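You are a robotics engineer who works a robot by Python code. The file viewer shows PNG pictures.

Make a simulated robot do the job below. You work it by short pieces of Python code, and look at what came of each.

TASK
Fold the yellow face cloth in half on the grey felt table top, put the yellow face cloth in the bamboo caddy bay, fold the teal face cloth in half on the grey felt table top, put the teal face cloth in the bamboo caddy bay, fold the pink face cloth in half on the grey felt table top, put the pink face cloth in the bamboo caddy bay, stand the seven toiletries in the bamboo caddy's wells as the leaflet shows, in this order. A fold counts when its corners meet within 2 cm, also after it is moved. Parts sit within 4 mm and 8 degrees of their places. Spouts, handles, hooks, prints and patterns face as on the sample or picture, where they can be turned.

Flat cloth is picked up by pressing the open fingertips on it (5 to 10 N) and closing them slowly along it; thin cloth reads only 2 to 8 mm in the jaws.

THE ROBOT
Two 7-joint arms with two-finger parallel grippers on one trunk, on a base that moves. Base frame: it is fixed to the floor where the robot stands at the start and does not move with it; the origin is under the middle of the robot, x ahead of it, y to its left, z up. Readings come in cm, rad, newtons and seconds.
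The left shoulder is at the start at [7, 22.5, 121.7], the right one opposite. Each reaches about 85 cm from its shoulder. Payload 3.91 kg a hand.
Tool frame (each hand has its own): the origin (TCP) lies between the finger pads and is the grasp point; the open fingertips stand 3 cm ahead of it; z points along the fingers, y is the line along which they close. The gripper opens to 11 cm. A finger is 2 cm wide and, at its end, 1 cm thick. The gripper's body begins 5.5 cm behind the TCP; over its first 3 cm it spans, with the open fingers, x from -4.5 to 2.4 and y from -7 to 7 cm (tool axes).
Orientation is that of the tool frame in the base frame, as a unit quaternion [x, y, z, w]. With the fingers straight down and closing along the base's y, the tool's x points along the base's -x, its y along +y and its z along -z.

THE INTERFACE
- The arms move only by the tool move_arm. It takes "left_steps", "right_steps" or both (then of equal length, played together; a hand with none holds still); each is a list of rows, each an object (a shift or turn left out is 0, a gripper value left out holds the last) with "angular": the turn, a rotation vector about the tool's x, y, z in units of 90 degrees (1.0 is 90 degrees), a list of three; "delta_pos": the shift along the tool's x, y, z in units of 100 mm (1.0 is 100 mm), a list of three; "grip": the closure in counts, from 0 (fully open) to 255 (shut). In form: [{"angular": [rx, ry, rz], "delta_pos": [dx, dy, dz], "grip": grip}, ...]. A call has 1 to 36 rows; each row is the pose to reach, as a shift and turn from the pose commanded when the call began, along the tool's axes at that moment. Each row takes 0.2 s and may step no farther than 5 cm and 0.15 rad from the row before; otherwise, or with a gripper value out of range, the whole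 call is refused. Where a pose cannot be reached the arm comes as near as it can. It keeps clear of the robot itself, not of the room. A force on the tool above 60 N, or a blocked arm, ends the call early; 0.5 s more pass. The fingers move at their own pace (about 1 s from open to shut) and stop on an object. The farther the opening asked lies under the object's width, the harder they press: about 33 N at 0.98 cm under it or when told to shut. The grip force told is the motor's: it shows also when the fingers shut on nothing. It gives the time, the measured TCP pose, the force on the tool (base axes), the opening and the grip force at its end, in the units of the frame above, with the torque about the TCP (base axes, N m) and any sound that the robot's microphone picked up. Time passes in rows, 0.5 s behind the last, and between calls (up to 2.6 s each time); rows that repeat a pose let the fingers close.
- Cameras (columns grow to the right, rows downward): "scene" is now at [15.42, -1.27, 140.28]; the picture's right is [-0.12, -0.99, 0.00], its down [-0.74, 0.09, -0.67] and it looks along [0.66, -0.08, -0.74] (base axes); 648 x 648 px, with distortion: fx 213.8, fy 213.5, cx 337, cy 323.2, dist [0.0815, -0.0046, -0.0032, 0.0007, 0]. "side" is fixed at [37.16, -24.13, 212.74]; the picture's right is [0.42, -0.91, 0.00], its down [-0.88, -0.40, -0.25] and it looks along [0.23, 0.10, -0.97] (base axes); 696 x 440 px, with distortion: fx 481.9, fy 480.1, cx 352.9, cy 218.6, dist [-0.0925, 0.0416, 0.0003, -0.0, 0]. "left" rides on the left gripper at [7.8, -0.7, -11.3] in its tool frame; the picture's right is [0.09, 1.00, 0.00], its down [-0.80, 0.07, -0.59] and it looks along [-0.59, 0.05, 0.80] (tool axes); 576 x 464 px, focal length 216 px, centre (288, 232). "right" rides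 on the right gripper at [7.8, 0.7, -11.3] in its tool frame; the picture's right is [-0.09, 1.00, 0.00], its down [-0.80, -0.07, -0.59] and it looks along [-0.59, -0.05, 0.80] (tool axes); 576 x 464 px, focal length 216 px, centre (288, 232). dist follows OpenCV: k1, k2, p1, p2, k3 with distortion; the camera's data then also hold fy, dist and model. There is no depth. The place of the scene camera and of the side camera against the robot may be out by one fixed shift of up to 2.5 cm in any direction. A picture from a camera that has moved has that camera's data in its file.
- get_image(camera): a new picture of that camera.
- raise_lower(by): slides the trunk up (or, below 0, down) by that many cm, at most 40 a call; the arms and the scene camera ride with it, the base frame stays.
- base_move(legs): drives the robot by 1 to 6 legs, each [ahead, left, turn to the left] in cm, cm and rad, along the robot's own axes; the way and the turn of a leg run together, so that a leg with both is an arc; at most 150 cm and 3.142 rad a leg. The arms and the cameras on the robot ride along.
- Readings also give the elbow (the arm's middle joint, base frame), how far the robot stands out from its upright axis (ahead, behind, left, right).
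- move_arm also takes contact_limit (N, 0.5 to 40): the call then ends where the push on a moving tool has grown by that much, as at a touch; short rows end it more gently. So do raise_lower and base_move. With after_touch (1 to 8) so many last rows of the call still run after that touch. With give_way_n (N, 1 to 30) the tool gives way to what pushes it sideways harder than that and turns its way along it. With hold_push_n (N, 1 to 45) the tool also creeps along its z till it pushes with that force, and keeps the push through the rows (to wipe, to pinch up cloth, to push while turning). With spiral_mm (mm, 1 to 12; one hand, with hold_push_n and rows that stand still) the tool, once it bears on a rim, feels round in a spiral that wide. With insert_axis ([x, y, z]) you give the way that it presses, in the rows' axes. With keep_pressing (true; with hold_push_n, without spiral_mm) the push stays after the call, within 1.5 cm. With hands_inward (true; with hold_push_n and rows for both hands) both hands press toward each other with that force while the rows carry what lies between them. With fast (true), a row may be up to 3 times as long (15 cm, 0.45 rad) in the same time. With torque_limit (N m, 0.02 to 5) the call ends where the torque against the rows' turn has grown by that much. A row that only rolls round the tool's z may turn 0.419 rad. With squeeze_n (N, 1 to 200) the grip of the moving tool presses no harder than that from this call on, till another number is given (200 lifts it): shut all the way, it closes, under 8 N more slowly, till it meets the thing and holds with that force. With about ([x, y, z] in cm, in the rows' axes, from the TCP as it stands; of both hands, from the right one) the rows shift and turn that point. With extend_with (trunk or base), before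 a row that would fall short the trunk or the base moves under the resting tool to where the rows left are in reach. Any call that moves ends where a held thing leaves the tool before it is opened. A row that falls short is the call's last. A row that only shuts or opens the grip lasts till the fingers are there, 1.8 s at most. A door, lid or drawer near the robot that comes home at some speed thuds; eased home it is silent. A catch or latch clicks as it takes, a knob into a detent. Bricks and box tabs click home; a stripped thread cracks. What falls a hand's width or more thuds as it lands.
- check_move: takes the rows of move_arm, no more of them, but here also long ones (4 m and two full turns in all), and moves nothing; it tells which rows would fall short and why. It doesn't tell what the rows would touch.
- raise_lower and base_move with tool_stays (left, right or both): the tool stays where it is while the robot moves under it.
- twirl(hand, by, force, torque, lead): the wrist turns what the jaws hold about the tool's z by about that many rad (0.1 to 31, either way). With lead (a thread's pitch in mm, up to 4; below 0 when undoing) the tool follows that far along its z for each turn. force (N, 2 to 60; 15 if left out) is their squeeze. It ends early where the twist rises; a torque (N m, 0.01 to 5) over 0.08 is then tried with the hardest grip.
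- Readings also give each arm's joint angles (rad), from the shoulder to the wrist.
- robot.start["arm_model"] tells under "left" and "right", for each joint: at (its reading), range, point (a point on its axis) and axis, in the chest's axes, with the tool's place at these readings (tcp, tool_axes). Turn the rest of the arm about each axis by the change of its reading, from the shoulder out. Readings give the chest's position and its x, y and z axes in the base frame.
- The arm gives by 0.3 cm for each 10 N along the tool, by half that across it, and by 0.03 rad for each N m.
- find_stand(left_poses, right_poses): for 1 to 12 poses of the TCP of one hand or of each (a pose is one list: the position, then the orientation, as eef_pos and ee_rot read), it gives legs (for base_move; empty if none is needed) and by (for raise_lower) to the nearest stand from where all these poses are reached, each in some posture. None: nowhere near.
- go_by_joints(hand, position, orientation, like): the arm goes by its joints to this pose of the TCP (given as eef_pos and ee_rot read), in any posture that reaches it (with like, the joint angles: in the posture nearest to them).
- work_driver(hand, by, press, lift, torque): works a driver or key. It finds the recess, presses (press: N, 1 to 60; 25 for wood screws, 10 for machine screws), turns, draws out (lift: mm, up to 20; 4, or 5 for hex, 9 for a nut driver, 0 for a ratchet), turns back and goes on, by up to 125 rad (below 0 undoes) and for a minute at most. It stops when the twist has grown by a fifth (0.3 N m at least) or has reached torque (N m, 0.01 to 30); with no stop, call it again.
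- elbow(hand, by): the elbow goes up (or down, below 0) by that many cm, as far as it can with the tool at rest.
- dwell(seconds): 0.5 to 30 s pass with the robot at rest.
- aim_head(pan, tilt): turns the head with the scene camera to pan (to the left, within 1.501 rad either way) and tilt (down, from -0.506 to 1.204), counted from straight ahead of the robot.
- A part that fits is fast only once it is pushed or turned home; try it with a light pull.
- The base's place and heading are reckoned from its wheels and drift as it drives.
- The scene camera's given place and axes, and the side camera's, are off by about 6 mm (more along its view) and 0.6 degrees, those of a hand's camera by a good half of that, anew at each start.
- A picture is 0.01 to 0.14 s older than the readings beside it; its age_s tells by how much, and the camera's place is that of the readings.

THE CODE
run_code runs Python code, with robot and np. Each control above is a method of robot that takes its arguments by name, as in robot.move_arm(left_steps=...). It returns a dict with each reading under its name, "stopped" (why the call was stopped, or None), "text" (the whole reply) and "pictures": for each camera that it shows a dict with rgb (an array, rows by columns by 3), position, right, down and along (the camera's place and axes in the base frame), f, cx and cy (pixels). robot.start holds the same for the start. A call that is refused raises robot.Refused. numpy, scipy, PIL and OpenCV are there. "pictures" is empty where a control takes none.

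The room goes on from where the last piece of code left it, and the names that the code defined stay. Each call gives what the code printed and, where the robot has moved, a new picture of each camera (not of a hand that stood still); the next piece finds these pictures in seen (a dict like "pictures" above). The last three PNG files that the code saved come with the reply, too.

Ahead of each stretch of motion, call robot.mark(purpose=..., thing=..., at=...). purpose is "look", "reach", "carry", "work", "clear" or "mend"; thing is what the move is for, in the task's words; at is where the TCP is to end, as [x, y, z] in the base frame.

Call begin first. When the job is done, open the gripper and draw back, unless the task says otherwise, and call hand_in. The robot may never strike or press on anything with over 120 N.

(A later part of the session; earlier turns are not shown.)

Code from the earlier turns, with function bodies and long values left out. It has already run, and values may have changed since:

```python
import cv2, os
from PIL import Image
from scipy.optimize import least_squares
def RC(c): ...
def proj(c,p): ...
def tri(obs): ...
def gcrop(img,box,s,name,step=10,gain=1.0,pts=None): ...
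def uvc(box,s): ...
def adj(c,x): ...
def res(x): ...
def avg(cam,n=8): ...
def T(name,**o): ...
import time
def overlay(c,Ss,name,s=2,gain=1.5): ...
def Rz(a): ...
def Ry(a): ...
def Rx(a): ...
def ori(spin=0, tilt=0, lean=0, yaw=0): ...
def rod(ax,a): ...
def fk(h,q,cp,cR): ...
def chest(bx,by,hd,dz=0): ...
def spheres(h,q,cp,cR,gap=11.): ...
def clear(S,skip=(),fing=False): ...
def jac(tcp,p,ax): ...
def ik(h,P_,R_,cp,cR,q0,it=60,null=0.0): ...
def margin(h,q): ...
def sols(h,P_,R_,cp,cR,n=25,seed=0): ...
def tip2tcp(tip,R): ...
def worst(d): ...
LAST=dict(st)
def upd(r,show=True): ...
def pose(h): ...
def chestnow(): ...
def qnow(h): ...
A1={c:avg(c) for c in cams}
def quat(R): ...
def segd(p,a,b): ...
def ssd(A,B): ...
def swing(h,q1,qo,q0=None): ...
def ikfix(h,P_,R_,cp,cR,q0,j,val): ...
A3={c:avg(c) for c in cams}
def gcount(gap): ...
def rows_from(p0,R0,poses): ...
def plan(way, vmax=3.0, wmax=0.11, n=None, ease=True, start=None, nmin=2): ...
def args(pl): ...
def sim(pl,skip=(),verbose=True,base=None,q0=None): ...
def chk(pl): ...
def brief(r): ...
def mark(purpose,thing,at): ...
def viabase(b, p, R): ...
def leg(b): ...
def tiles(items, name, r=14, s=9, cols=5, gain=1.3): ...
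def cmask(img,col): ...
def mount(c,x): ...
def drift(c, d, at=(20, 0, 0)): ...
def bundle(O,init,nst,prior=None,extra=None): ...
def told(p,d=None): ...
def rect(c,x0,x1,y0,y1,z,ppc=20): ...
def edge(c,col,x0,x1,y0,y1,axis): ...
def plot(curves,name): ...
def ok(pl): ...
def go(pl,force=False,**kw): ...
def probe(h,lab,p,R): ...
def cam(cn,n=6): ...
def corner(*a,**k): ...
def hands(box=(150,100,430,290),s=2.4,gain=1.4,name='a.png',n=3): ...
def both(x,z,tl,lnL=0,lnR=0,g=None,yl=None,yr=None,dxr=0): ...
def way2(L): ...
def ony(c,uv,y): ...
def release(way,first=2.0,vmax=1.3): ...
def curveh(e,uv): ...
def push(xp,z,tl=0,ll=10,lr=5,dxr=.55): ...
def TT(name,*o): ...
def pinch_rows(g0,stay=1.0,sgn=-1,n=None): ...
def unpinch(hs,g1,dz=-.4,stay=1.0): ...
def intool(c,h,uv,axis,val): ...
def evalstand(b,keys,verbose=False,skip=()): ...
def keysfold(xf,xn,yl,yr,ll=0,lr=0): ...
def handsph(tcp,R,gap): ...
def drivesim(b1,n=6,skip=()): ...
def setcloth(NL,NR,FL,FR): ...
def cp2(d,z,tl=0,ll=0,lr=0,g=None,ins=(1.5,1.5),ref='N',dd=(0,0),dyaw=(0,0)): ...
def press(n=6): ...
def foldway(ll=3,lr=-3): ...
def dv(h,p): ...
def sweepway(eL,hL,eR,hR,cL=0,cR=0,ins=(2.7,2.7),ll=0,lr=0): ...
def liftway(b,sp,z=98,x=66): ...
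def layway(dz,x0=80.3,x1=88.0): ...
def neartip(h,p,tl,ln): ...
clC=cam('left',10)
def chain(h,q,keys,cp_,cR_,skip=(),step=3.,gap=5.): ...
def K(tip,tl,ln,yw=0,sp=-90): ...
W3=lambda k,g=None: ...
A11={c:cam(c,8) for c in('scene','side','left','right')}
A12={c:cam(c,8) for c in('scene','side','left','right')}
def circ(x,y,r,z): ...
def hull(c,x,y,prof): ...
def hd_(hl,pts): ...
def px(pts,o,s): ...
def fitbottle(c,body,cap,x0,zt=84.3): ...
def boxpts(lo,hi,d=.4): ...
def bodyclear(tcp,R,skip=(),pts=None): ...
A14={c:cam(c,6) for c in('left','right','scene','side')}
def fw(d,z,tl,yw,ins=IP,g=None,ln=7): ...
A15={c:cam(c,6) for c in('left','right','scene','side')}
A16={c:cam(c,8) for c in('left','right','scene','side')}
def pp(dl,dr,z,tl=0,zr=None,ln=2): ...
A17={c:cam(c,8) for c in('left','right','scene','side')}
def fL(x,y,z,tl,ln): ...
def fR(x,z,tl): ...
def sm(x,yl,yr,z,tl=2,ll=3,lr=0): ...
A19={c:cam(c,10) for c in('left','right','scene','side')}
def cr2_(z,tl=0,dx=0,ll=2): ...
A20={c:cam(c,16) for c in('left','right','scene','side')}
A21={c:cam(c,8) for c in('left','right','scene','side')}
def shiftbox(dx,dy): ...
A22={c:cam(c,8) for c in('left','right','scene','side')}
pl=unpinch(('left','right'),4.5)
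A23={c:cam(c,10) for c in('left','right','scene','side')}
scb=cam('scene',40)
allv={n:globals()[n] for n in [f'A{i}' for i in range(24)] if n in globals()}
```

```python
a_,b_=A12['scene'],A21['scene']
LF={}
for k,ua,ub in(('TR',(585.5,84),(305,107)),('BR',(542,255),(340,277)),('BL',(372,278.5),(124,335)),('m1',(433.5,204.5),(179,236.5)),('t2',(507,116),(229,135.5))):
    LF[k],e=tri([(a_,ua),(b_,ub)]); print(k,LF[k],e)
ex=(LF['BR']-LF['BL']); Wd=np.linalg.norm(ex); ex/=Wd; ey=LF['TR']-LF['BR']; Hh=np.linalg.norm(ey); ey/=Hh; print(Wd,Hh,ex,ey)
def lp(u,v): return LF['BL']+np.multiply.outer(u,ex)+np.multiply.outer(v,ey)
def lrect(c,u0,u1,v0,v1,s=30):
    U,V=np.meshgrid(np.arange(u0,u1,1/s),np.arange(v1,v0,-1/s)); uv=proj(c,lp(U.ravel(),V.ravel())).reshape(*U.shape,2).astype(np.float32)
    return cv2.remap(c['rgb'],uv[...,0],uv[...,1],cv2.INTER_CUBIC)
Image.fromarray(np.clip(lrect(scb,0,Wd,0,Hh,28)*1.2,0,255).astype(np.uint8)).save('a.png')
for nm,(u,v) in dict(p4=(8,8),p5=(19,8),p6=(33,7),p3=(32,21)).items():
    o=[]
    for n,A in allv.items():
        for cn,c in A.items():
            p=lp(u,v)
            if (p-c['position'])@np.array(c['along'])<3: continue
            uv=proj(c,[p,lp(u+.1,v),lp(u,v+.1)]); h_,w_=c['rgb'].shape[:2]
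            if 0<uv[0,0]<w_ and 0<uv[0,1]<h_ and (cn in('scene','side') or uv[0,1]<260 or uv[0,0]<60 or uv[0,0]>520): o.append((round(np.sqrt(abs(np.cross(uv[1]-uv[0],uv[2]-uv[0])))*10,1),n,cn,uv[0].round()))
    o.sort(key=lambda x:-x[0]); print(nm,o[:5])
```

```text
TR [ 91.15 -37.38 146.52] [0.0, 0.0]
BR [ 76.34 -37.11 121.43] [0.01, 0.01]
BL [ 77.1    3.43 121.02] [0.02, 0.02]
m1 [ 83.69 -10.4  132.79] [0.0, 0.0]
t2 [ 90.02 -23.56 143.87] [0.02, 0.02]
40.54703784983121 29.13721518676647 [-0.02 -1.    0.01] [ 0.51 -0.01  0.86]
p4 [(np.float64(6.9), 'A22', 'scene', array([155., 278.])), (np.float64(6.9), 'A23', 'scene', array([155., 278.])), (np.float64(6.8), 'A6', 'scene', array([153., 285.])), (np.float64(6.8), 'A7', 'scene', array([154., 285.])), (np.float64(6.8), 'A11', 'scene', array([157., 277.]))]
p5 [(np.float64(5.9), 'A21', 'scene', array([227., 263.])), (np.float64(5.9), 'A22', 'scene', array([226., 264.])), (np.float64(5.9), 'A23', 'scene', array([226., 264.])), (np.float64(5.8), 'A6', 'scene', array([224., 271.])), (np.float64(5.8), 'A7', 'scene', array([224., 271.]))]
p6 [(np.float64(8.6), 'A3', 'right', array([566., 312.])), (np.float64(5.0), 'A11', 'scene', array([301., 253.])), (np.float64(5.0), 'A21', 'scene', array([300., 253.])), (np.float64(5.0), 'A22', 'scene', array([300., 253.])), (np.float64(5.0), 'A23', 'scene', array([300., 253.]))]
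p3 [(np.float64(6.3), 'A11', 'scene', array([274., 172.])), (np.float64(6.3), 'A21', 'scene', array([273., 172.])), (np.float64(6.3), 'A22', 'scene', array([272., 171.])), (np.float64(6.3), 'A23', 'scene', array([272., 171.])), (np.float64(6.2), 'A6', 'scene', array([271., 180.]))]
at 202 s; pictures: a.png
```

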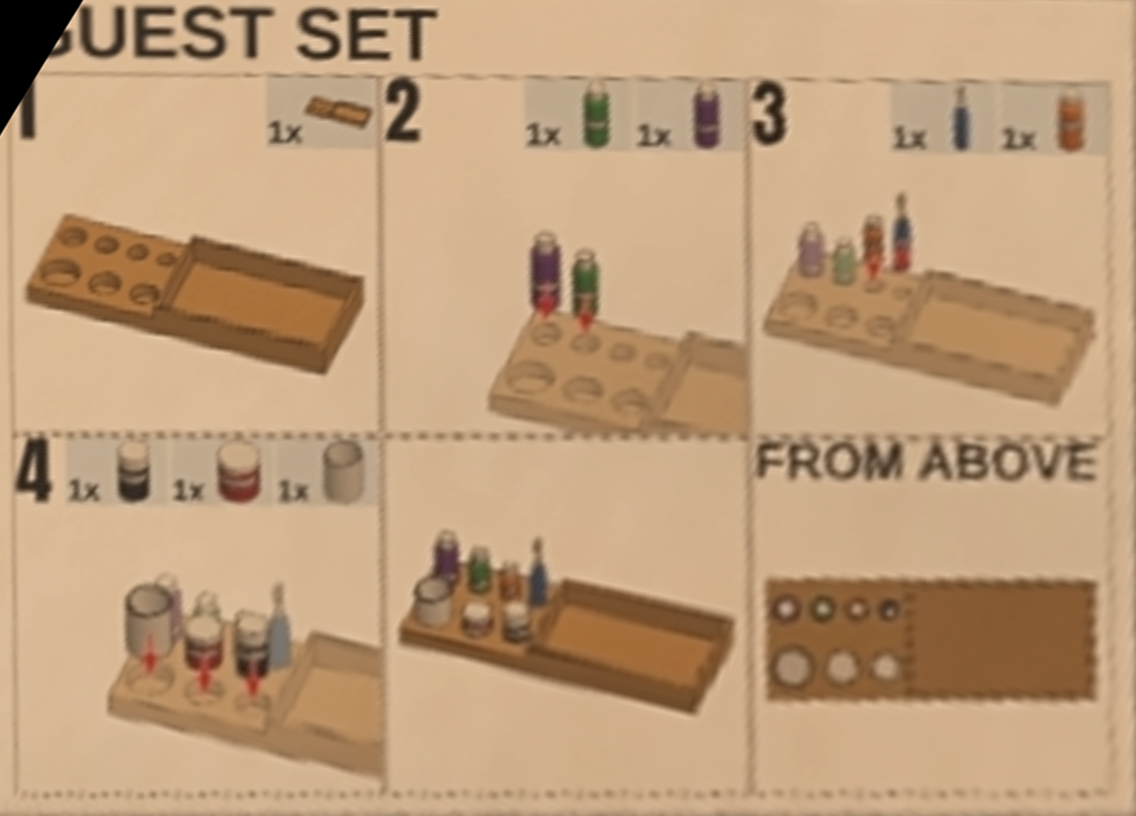

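```python
from scipy import ndimage as ndi
def sr(u0,u1,v0,v1,s=60,minres=4.2,iters=25,sig=.8,extra=()):
    ref=lrect(scb,u0,u1,v0,v1,s).astype(np.float32); g0=cv2.GaussianBlur(ref.mean(2),(0,0),3); items=[]
    cs=[(n,cn,c) for n,A in allv.items() for cn,c in A.items() if cn in('scene','side')]+[('b','scene',scb),('A3','right',A3['right'])]+list(extra); seenpos=[]
    for n,cn,c in cs:
        cu,cv_=(u0+u1)/2,(v0+v1)/2; uv=proj(c,[lp(cu,cv_),lp(cu+.1,cv_),lp(cu,cv_+.1)]); res_=np.sqrt(abs(np.linalg.det(uv[1:]-uv[0])))*10
        cor=proj(c,lp(np.array([u0,u1,u0,u1]),np.array([v0,v0,v1,v1]))); h_,w_=c['rgb'].shape[:2]
        if res_<minres or cor.min()<0 or cor[:,0].max()>w_ or cor[:,1].max()>h_: continue
        im=lrect(c,u0,u1,v0,v1,s).astype(np.float32); g=cv2.GaussianBlur(im.mean(2),(0,0),3)
        try:
            (dx,dy),_=cv2.phaseCorrelate(g0-g0.mean(),g-g.mean(),cv2.createHanningWindow(g.shape[::-1],cv2.CV_32F))
            M=np.array([[1,0,dx],[0,1,dy]],np.float32); cc,M=cv2.findTransformECC(g0,g,M,cv2.MOTION_AFFINE,(3,60,1e-5),None,5)
        except Exception: continue
        if cc<.9: continue
        I,J=np.meshgrid(np.arange(g.shape[1]),np.arange(g.shape[0])); I2=M[0,0]*I+M[0,1]*J+M[0,2]; J2=M[1,0]*I+M[1,1]*J+M[1,2]
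        uvm=proj(c,lp(u0+I2.ravel()/s,v1-J2.ravel()/s)).reshape(*I.shape,2).astype(np.float32)
        w=cv2.remap(c['rgb'].astype(np.float32),uvm[...,0],uvm[...,1],cv2.INTER_LANCZOS4); w=(w-w.mean((0,1)))/w.std()*ref.std()+ref.mean((0,1))
        items.append((w,res_,n+cn,cc))
    wt=np.array([i[1]**4 for i in items]); m=sum(i[0]*w for i,w in zip(items,wt))/wt.sum(); rr=(np.array([i[1] for i in items])*wt).sum()/wt.sum()
    sg=sig*s/rr; x=m.copy()
    for _ in range(iters): x*=cv2.GaussianBlur(m/np.maximum(cv2.GaussianBlur(x,(0,0),sg),1),(0,0),sg)
    print(len(items),round(rr,1)); return np.clip(x*1.15,0,255).astype(np.uint8)
Image.fromarray(np.hstack([sr(3,12,2.5,10,70),sr(13.5,22,4,11.5,70)])).save('a.png')
Image.fromarray(np.hstack([sr(26.5,34,3,9.5,80),sr(27.5,34.5,17,23.5,80)])).save('b.png')
Image.fromarray(np.vstack([sr(18.5,40,23.3,26.8,55),sr(0,21.5,10.5,14,55)])).save('c.png')
```

```text
30 5.8
34 5.2
38 4.8
34 5.8
18 6.5
16 6.5
at 202 s; pictures: a.png, b.png, c.png
```

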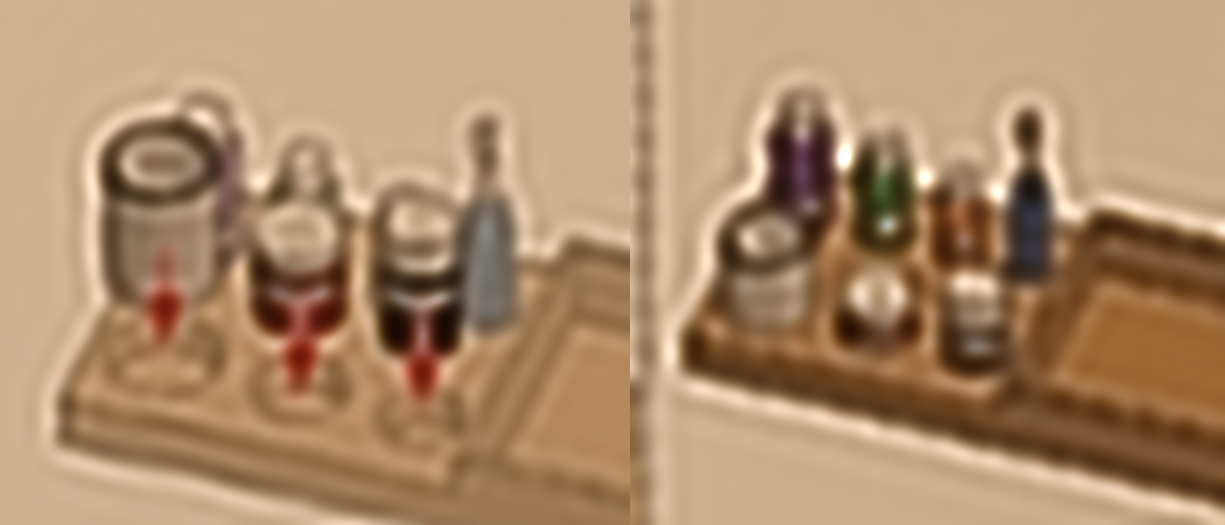

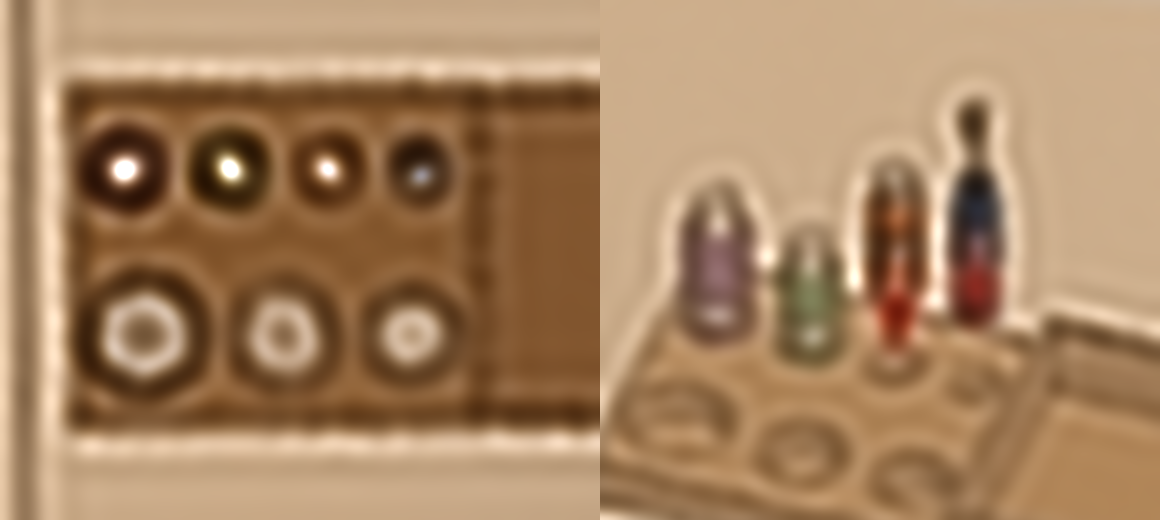

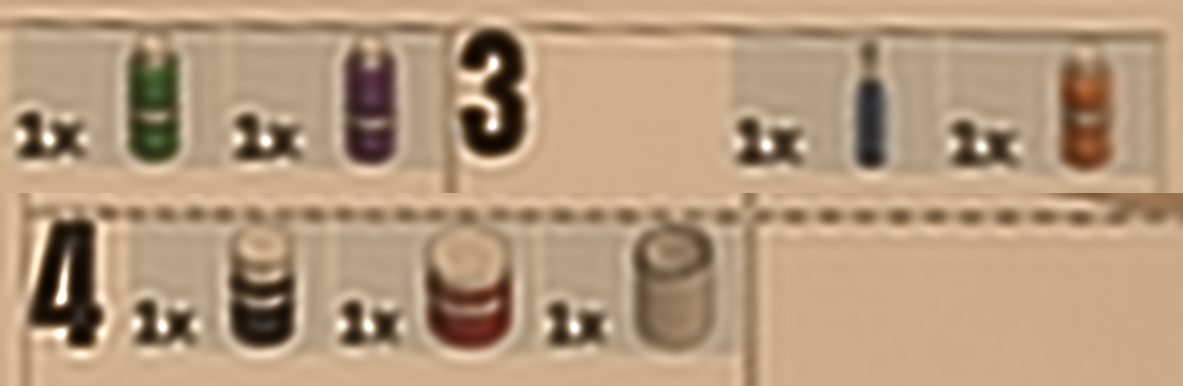

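```python
print(LAST['clock'])
gcrop(A20['left']['rgb'],(280,20,460,270),4.4,'a.png',10,1.6)
gcrop(A20['right']['rgb'],(300,0,530,280),4,'b.png',10,1.6)
gcrop(A12['right']['rgb'],(360,0,576,150),5.2,'c.png',10,1.5)
```

```text
201.9
at 202 s; pictures: a.png, b.png, c.png
```

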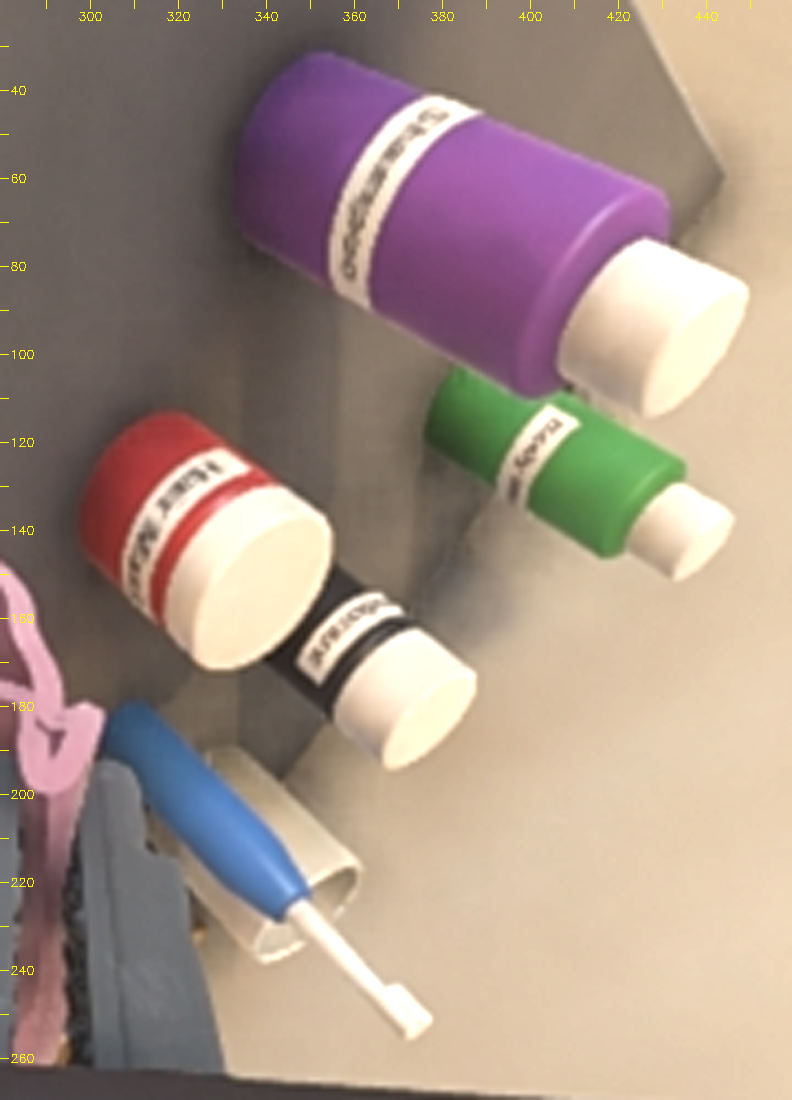

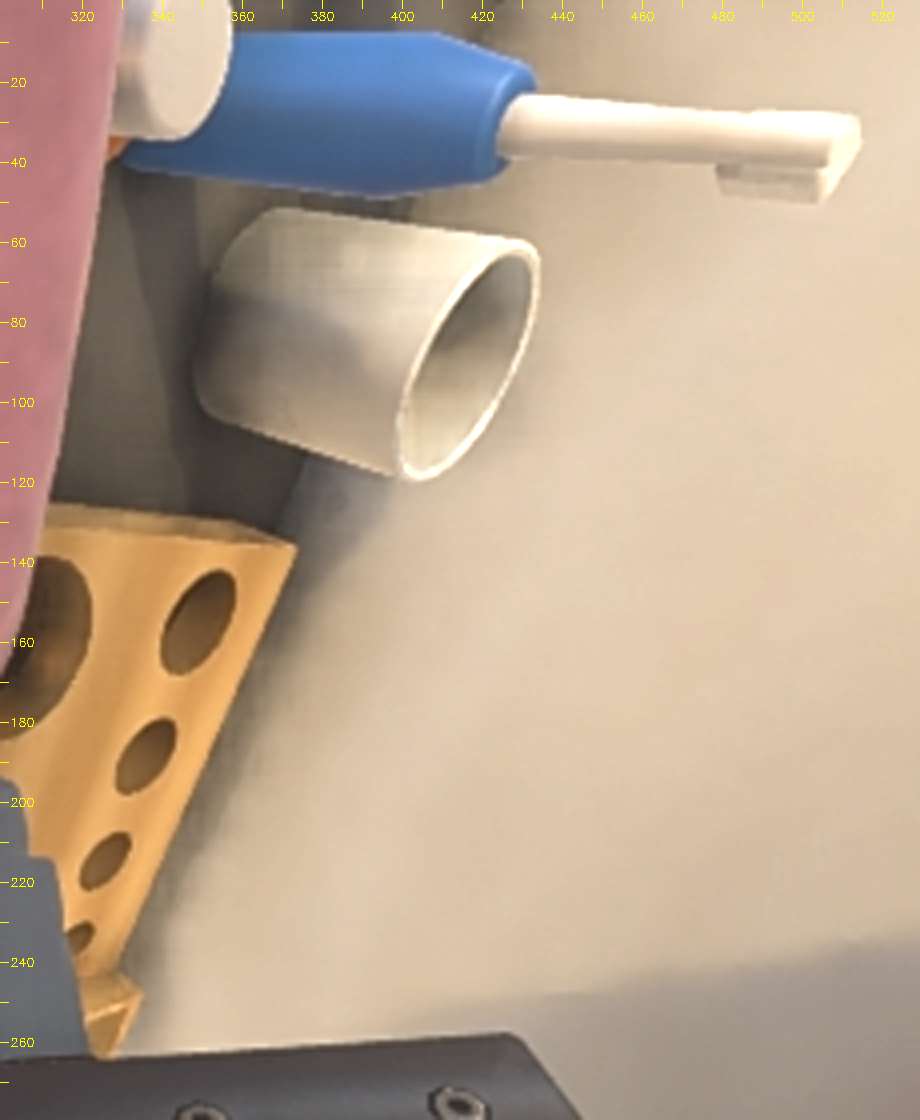

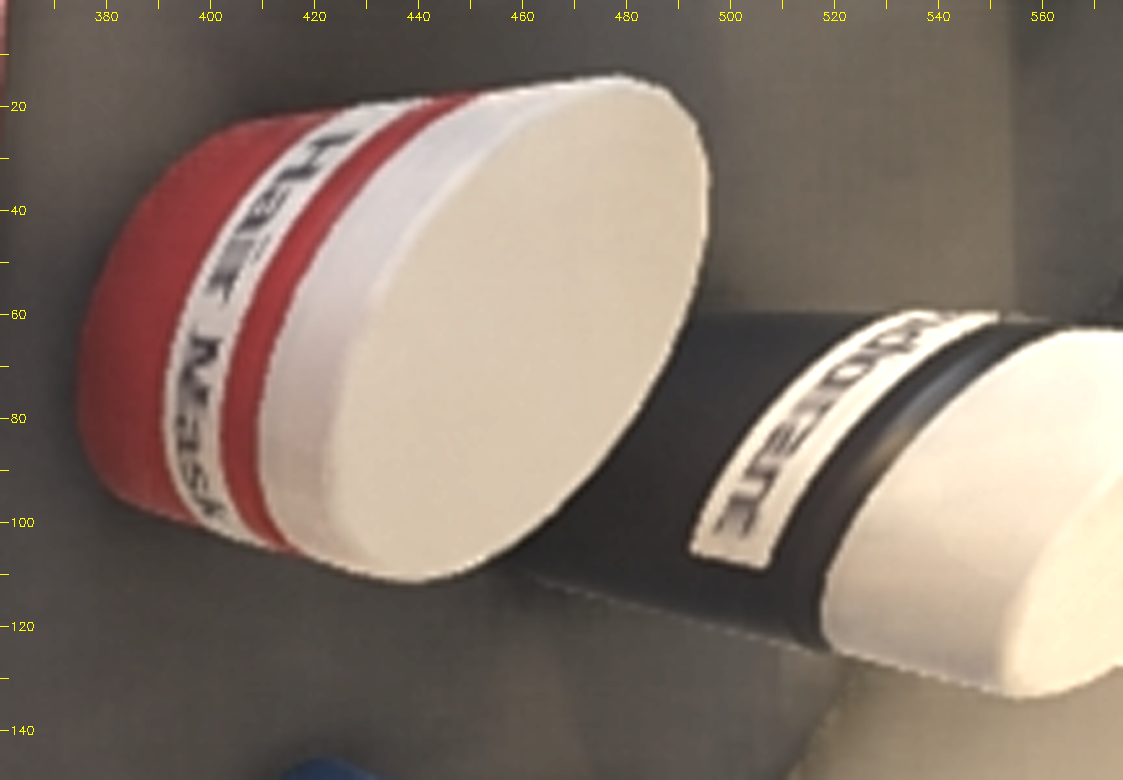

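```python
SH={ # x,y,z0,r,hs(shoulder),rc,ht(top)
'purple':[75.9,28.73,84.3,2.0,9.8,1.29,12.4],'green':[90.4,26.2,84.3,1.75,8.2,1.15,10.6],'orange':[73.76,9.25,84.3,1.6,7.07,1.08,9.23],
'red':[76.5,19.4,84.3,2.7,4.4,2.75,6.0],'black':[86.7,17.2,84.3,2.35,5.8,2.2,8.7],'brush':[83,10.4,84.3,1.4,7.5,1.0,10.5],'cup':[90.7,6.6,84.3,2.9,8.4,3.1,8.4]}
SH={k:np.array(v,float) for k,v in SH.items()}
def segs(k,v):
    x,y,z,r,hs,rc,ht=v
    if k in('purple','green','orange'): return [[(r-.2,z),(r,z+.2),(r,z+hs)],[(rc,z+hs+.4),(rc,z+ht)]]
    if k in('red','black'): return [[(r-.2,z),(r,z+.2),(r,z+hs)],[(rc,z+hs),(rc,z+ht-.15),(rc-.15,z+ht)]]
    if k=='brush': return [[(r-.2,z),(r,z+.2),(r,z+hs),(rc,z+ht)]]
    return [[(r-.1,z),(r,z+.1),(rc,z+ht)]]
def gripmask(c,cn,gap):
    m=np.zeros(c['rgb'].shape[:2],np.uint8)
    if cn not in('left','right'): return m
    poly=[(100,300),(135,249),(442,268),(478,316),(548,430),(548,464),(22,464),(22,420)] if cn=='left' else [(97,325),(132,272),(432,254),(468,304),(542,415),(542,464),(28,464),(28,435)]
    cv2.fillPoly(m,[np.array(poly,np.int32)],1); s=1 if cn=='left' else -1
    cc=dict(c); cc.update(position=np.array([7.8,-.7*s,-11.3]),right=np.array([.09*s,1,0])/1.004,down=np.array([-.8,.07*s,-.59]),along=np.array([-.59,.05*s,.8]))
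    for sg in(-1,1):
        pts=[(x,sg*(gap/2+y),z) for x in(-1.25,1.25) for y,z in((-.25,3.3),(1.2,3.3),(-.25,-5),(2.2,-5),(1.7,0))]
        cv2.fillConvexPoly(m,cv2.convexHull(proj(cc,pts).astype(np.int32)),1)
    return m
def contour(hl,step=2.):
    p=hl[:,0,:].astype(float); p=np.r_[p,p[:1]]; d=np.r_[0,np.cumsum(np.linalg.norm(np.diff(p,axis=0),axis=1))]; s=np.arange(0,d[-1],step)
    f=lambda s:np.c_[np.interp(s%d[-1],d,p[:,0]),np.interp(s%d[-1],d,p[:,1])]
    q=f(s); t=f(s+1)-f(s-1); n=np.c_[t[:,1],-t[:,0]]; n/=np.linalg.norm(n,axis=1)[:,None]+1e-9
    n*=np.sign(((q-q.mean(0))*n).sum(1))[:,None]; return q,n
def findedge(img,q,n,w,mask=None,thr=5):
    t=np.arange(-w-1,w+1.01,.25); S_=(q[:,None,:]+n[:,None,:]*t[None,:,None]).astype(np.float32)
    v=cv2.remap(img,S_[...,0],S_[...,1],cv2.INTER_LINEAR); g=np.linalg.norm(v[:,8:]-v[:,:-8],axis=2)/2; t=t[4:-4]
    i=(g*np.exp(-.5*(t/(w*1.2))**2)).argmax(1); okk=(g[np.arange(len(i)),i]>thr)&(i>0)&(i<len(t)-1); h_,w_=img.shape[:2]
    W_=np.maximum(g-.6*g[np.arange(len(i)),i][:,None],0)*(np.abs(t[None]-t[i][:,None])<1.3); ti=(W_*t).sum(1)/(W_.sum(1)+1e-9)
    e=q+n*ti[:,None]; okk&=(e[:,0]>3)&(e[:,0]<w_-4)&(e[:,1]>3)&(e[:,1]<h_-4)
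    if mask is not None: okk&=mask[np.clip(e[:,1].round().astype(int),0,h_-1),np.clip(e[:,0].round().astype(int),0,w_-1)]==0
    return e[okk]
def infront(c,p): return (np.array(p)-c['position'])@np.array(c['along'])>4
def occl(c,cn,gap,k,SHs):
    m=gripmask(c,cn,gap); d0=np.linalg.norm(SHs[k][:2]-c['position'][:2])
    for k2,v in SHs.items():
        if k2!=k and np.linalg.norm(v[:2]-c['position'][:2])<d0 and infront(c,v[:3]+[0,0,v[6]]) and infront(c,v[:3]):
            for sg in segs(k2,v)+([[(.7,v[2]+10),(.8,v[2]+17.3)]] if k2=='brush' else []): cv2.fillConvexPoly(m,hull(c,v[0],v[1],sg).astype(np.int32),1)
    return cv2.dilate(m,np.ones((5,5),np.uint8))
def fitobj(k,views,free=(0,1,3,4,5,6),SHs=None,ws=(6,4,2.5,2),v0=None):
    SHs=SH if SHs is None else SHs; v=(SHs[k] if v0 is None else v0).copy(); free=list(free); vi=v.copy()
    views=[w for w in views if infront(w[0],v[:3]+[0,0,v[6]]) and infront(w[0],v[:3])]
    ims=[cv2.GaussianBlur(c['rgb'].astype(np.float32),(0,0),.5) for c,_,_ in views]; ms=[occl(c,cn,g,k,SHs) for c,cn,g in views]
    for w in ws:
        obs=[]
        for (c,cn,g),im,m in zip(views,ims,ms):
            hs=[hull(c,v[0],v[1],sg) for sg in segs(k,v)]
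            for i,hl in enumerate(hs):
                q,n=contour(hl)
                if i==0 and len(hs)>1: kp=hd_(hs[1],q)<-2.5; q,n=q[kp],n[kp]
                if len(q)==0: continue
                e=findedge(im,q,n,w,m)
                if len(e)>5: obs.append((c,i,e))
        def f(x):
            u=v.copy(); u[free]=x; sg=segs(k,u); return np.r_[np.concatenate([hd_(hull(c,u[0],u[1],sg[i]),e) for c,i,e in obs]),.3*(x-vi[free])]
        s=least_squares(f,v[free],loss='soft_l1',f_scale=.5,diff_step=2e-4 if max(free)<3 else 1e-3,x_scale=.1); v[free]=s.x
    return v,obs,round(float(np.median(np.abs(s.fun))),2)
def drawsh(c,SHs,box,s,name,gain=1.4,extra=None):
    x0,y0,x1,y1=box; im=np.clip(cv2.resize(c['rgb'][y0:y1,x0:x1],None,fx=s,fy=s,interpolation=cv2.INTER_CUBIC)*float(gain),0,255).astype(np.uint8)
    pls=[hull(c,v[0],v[1],sg)[:,0,:] for k,v in SHs.items() if infront(c,v[:3]+[0,0,v[6]]) and infront(c,v[:3]) for sg in segs(k,v)]+(extra or [])
    for p in pls: cv2.polylines(im,[((p-[x0,y0]+.5)*s*16).astype(np.int32)],True,(0,255,255),1,cv2.LINE_AA,4)
    if name: Image.fromarray(im).save(name)
    return im
VB=[(A12['left'],'left',5.56),(A12['right'],'right',5.6),(A14['left'],'left',.7),(A14['right'],'right',.75),(A15['left'],'left',.4),(A15['right'],'right',.7),(A16['left'],'left',5.4),(A17['left'],'left',5.4),(A19['left'],'left',5.9),(A20['left'],'left',.7)]
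t0=time.time()
for k in SH:
    vw=VB+([(A20['right'],'right',.8)] if k in('cup','brush') else [])
    SH[k],obs,e=fitobj(k,vw); print(k,SH[k],e,len(obs))
print(time.time()-t0)
drawsh(A20['left'],SH,(280,20,460,270),4.4,'a.png'); drawsh(A12['right'],SH,(320,0,576,260),4,'b.png')
```

```text
purple [76.1  28.6  84.3   2.06  9.68  1.27 12.28] 0.38 10
green [90.56 25.99 84.3   1.75  8.4   1.19 10.78] 0.3 8
orange [73.82  9.09 84.3   1.65  6.99  1.1   9.15] 0.51 5
red [76.77 19.32 84.3   2.56  3.74  2.53  6.  ] 0.7 16
black [87.03 17.14 84.3   2.26  5.9   2.25  8.56] 0.55 12
brush [82.42 10.34 84.3   1.39  8.04  0.85 10.54] 0.43 6
cup [90.58  6.52 84.3   3.24  8.4   3.21  8.22] 0.58 9
2.378814935684204
at 202 s; pictures: a.png, b.png
```

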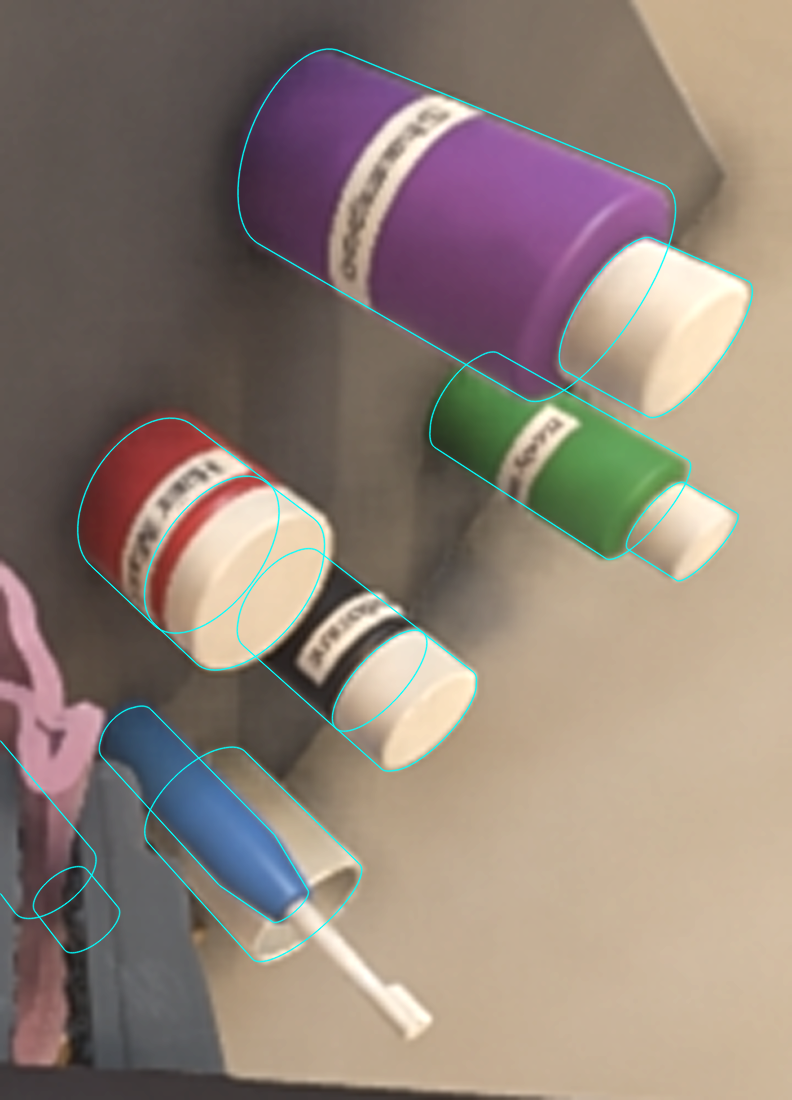

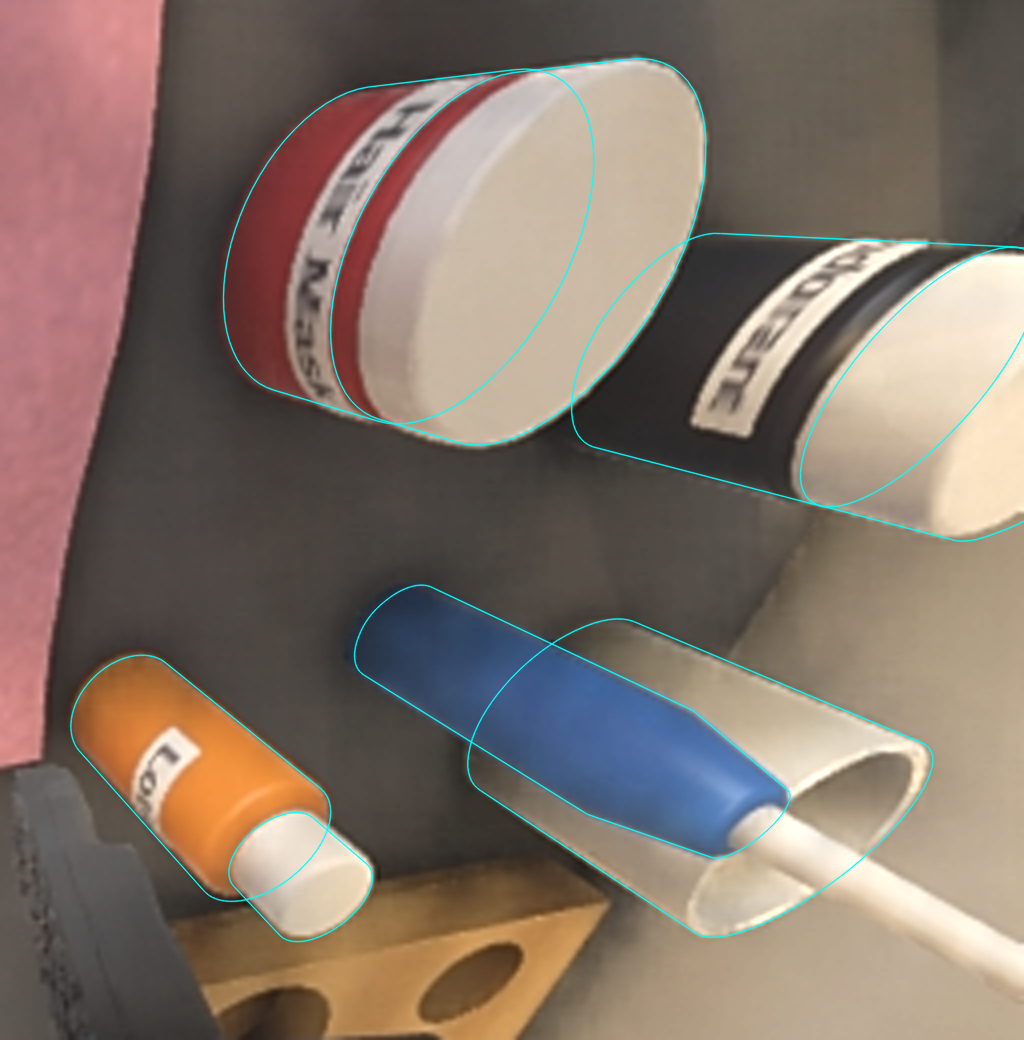

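```python
def unwrap(c,v,h0,h1,a0=60,a1=300,s=3.5,sv=28):
    A_,H_=np.meshgrid(np.radians(np.arange(a0,a1,1/s)),np.arange(h1,h0,-1/sv))
    Pw=np.stack([v[0]+v[3]*np.cos(A_),v[1]+v[3]*np.sin(A_),v[2]+H_],-1); uv=proj(c,Pw.reshape(-1,3)).reshape(*A_.shape,2).astype(np.float32)
    im=cv2.remap(c['rgb'],uv[...,0],uv[...,1],cv2.INTER_CUBIC); d=c['position']-Pw; d/=np.linalg.norm(d,axis=2)[...,None]
    im=np.clip(im*1.5,0,255).astype(np.uint8); im[(d[...,0]*np.cos(A_)+d[...,1]*np.sin(A_))<.05]=0
    for a in range(a0,a1,10):
        X=int((a-a0)*s); cv2.line(im,(X,0),(X,5),(255,255,0),1)
        if a%30==0: cv2.putText(im,str(a),(X-12,15),0,.35,(255,255,0),1)
    return im
def stackun(k,views,h0,h1,**kw):
    out=[]
    for nm,c in views:
        v=SH[k]
        if not infront(c,v[:3]+[0,0,4]): continue
        v2=v
        im=unwrap(c,v2,h0,h1,**kw); cv2.putText(im,nm,(2,im.shape[0]-4),0,.4,(0,255,255),1); out.append(im)
    return np.vstack(out)
G_=lambda *n:[(x,allv[x[:-1]]['left' if x[-1]=='l' else 'right']) for x in n]
Image.fromarray(np.vstack([stackun('purple',G_('A12l','A15l','A16l','A19l','A20l'),3,6),stackun('green',G_('A12l','A14l','A15l','A20l'),2.5,5.5)])).save('a.png')
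Image.fromarray(np.vstack([stackun('orange',G_('A12r','A15r','A16r','A19r'),2,5),stackun('red',G_('A12r','A14r','A16l','A18l','A20l'),1.5,4.5)])).save('b.png')
Image.fromarray(np.vstack([stackun('black',G_('A12r','A12l','A15l','A16l','A19l','A20l'),3,6)])).save('c.png')
```

```text
at 202 s; pictures: a.png, b.png, c.png
```

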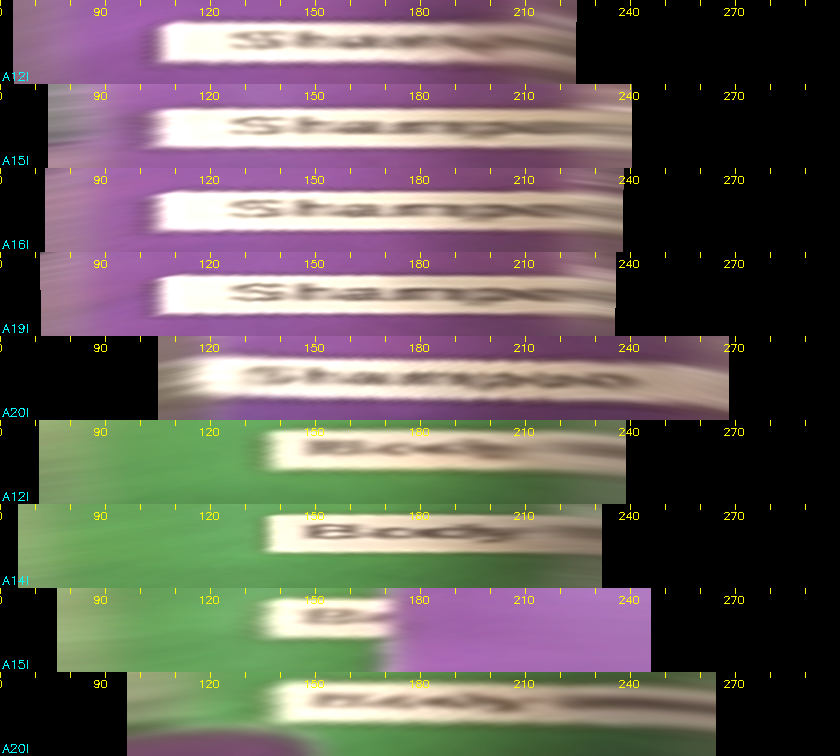

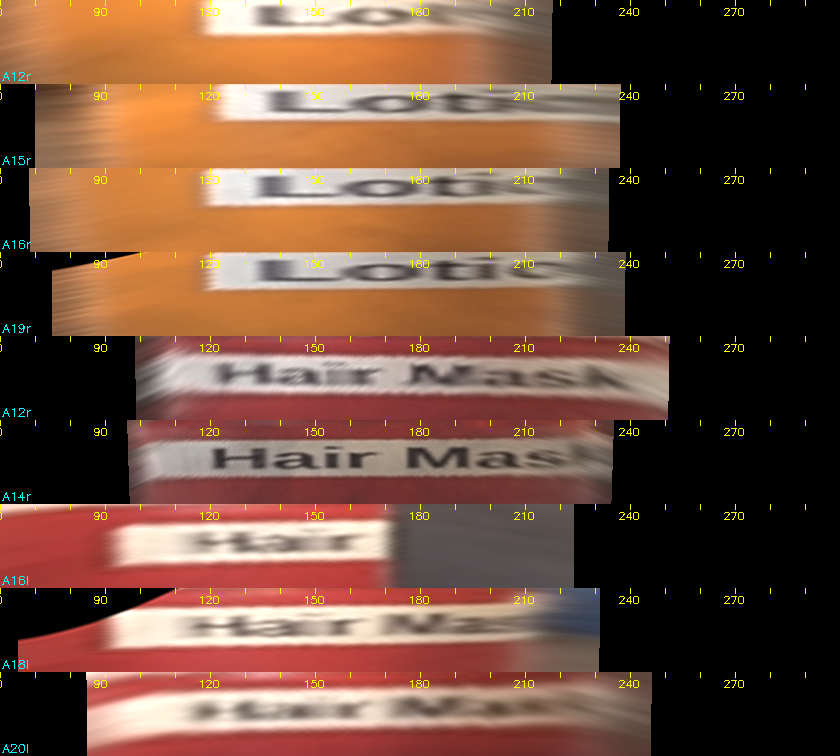

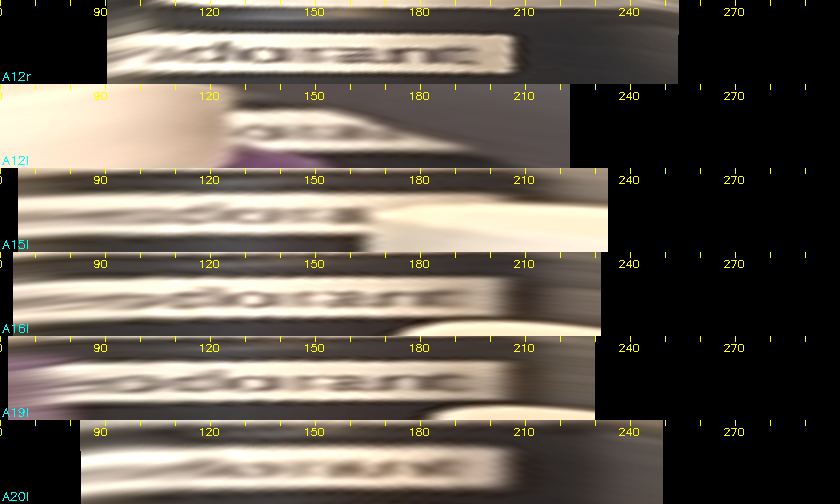

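```python
v=SH['brush']; ims=[]
def headcrop(c,v,R_=2.6,S=420,gain=1.3):
    p=np.array([v[0],v[1],v[2]+16]); o=np.array(c['position']); d=(p-o); D=np.linalg.norm(d); d/=D
    rt=np.cross(d,[0,0,1]); rt/=np.linalg.norm(rt); up=np.cross(rt,d); a=np.linspace(-R_,R_,S); U,V=np.meshgrid(a,-a)
    uv=proj(c,(p+U[...,None]*rt+V[...,None]*up).reshape(-1,3)).reshape(S,S,2).astype(np.float32)
    im=cv2.remap(c['rgb'],uv[...,0],uv[...,1],cv2.INTER_LANCZOS4).astype(float); lo,hi=np.percentile(im,[1,99.9]); im=np.clip((im-lo)/(hi-lo)*255,0,255).astype(np.uint8)
    cv2.putText(im,'az%.0f el%.0f D%.0f'%(np.degrees(np.arctan2(d[1],d[0])),np.degrees(np.arcsin(-d[2])),D),(5,18),0,.55,(0,255,255),1); cv2.line(im,(S//2,S-30),(S//2,S),(0,255,255),1); return im
v21=v+[.8,.45,0,0,0,0,0]
ims=[headcrop(A20['right'],v),headcrop(A20['left'],v),headcrop(A12['scene'],v),headcrop(A21['scene'],v21),headcrop(A21['side'],v+[1.4,.8,0,0,0,0,0]),headcrop(A1['left'],v+[1.4,.8,0,0,0,0,0])]
Image.fromarray(np.vstack([np.hstack(ims[:3]),np.hstack(ims[3:])])).save('a.png')
for n,A in allv.items():
    for cn in('left','right'):
        if cn in A and infront(A[cn],[82.4,10.3,100.5]):
            u=proj(A[cn],[82.4,10.3,100.5])
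            if 0<u[0]<576 and 0<u[1]<464: print(n,cn,u.round(),end='; ')
```

```text
A0 left [232. 284.]; A0 right [462. 359.]; A1 left [201. 226.]; A1 right [400. 300.]; A2 left [355. 178.]; A2 right [401. 300.]; A3 left [355. 178.]; A12 left [405. 374.]; A15 left [487. 356.]; A16 left [540. 431.]; A20 left [370. 252.]; A20 right [501.  37.];
at 202 s; pictures: a.png
```

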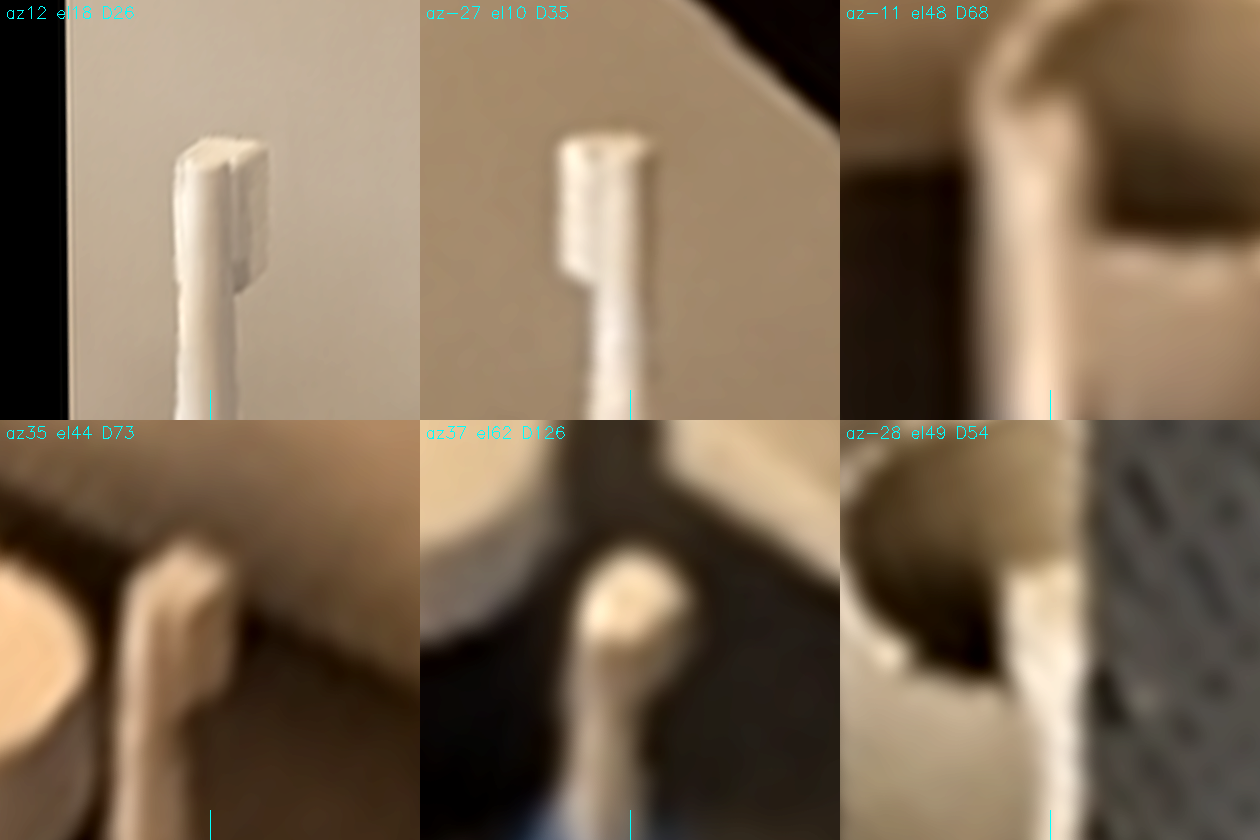

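```python
WL={'purple':[90.3,-3.2,2.2],'green':[90.3,-9.2,1.95],'orange':[90.3,-14.8,1.8],'brush':[90.3,-20.0,1.6],'cup':[80.8,-4.2,3.4],'red':[80.8,-12.3,2.8],'black':[80.8,-19.5,2.5]}
WL={k:np.array(v,float) for k,v in WL.items()}; ZW=87.4
def wpoly(c,w,z): return cv2.convexHull(proj(c,circ(w[0],w[1],w[2],z)).astype(np.float32))
def showwells(c,WLs,box,s,z=None,gain=1.5,off=(0,0)):
    z=ZW if z is None else z
    return drawsh(c,{},box,s,None,gain,[wpoly(c,w+[off[0],off[1],0],z)[:,0,:] for w in WLs.values() if infront(c,[w[0],w[1],z])])
def padto(im,h,w): o=np.zeros((h,w,3),np.uint8); o[:min(h,im.shape[0]),:min(w,im.shape[1])]=im[:h,:w]; return o
ims=[showwells(A11['left'],WL,(330,0,576,240),2.4,off=(.45,.3)),showwells(A21['left'],WL,(300,0,500,130),3),showwells(A19['right'],WL,(440,220,576,400),3.2,off=(-.7,-.3)),showwells(A20['right'],WL,(280,110,400,270),3.6,off=(-.7,-.3))]
Image.fromarray(np.vstack([np.hstack([padto(i,580,600) for i in ims[:2]]),np.hstack([padto(i,580,600) for i in ims[2:]])])).save('a.png')
Image.fromarray(np.vstack([showwells(A22['left'],WL,(0,0,450,180),2.4),showwells(clC,WL,(60,0,510,180),2.4,off=(.45,.3))])).save('b.png')
```

```text
at 202 s; pictures: a.png, b.png
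```

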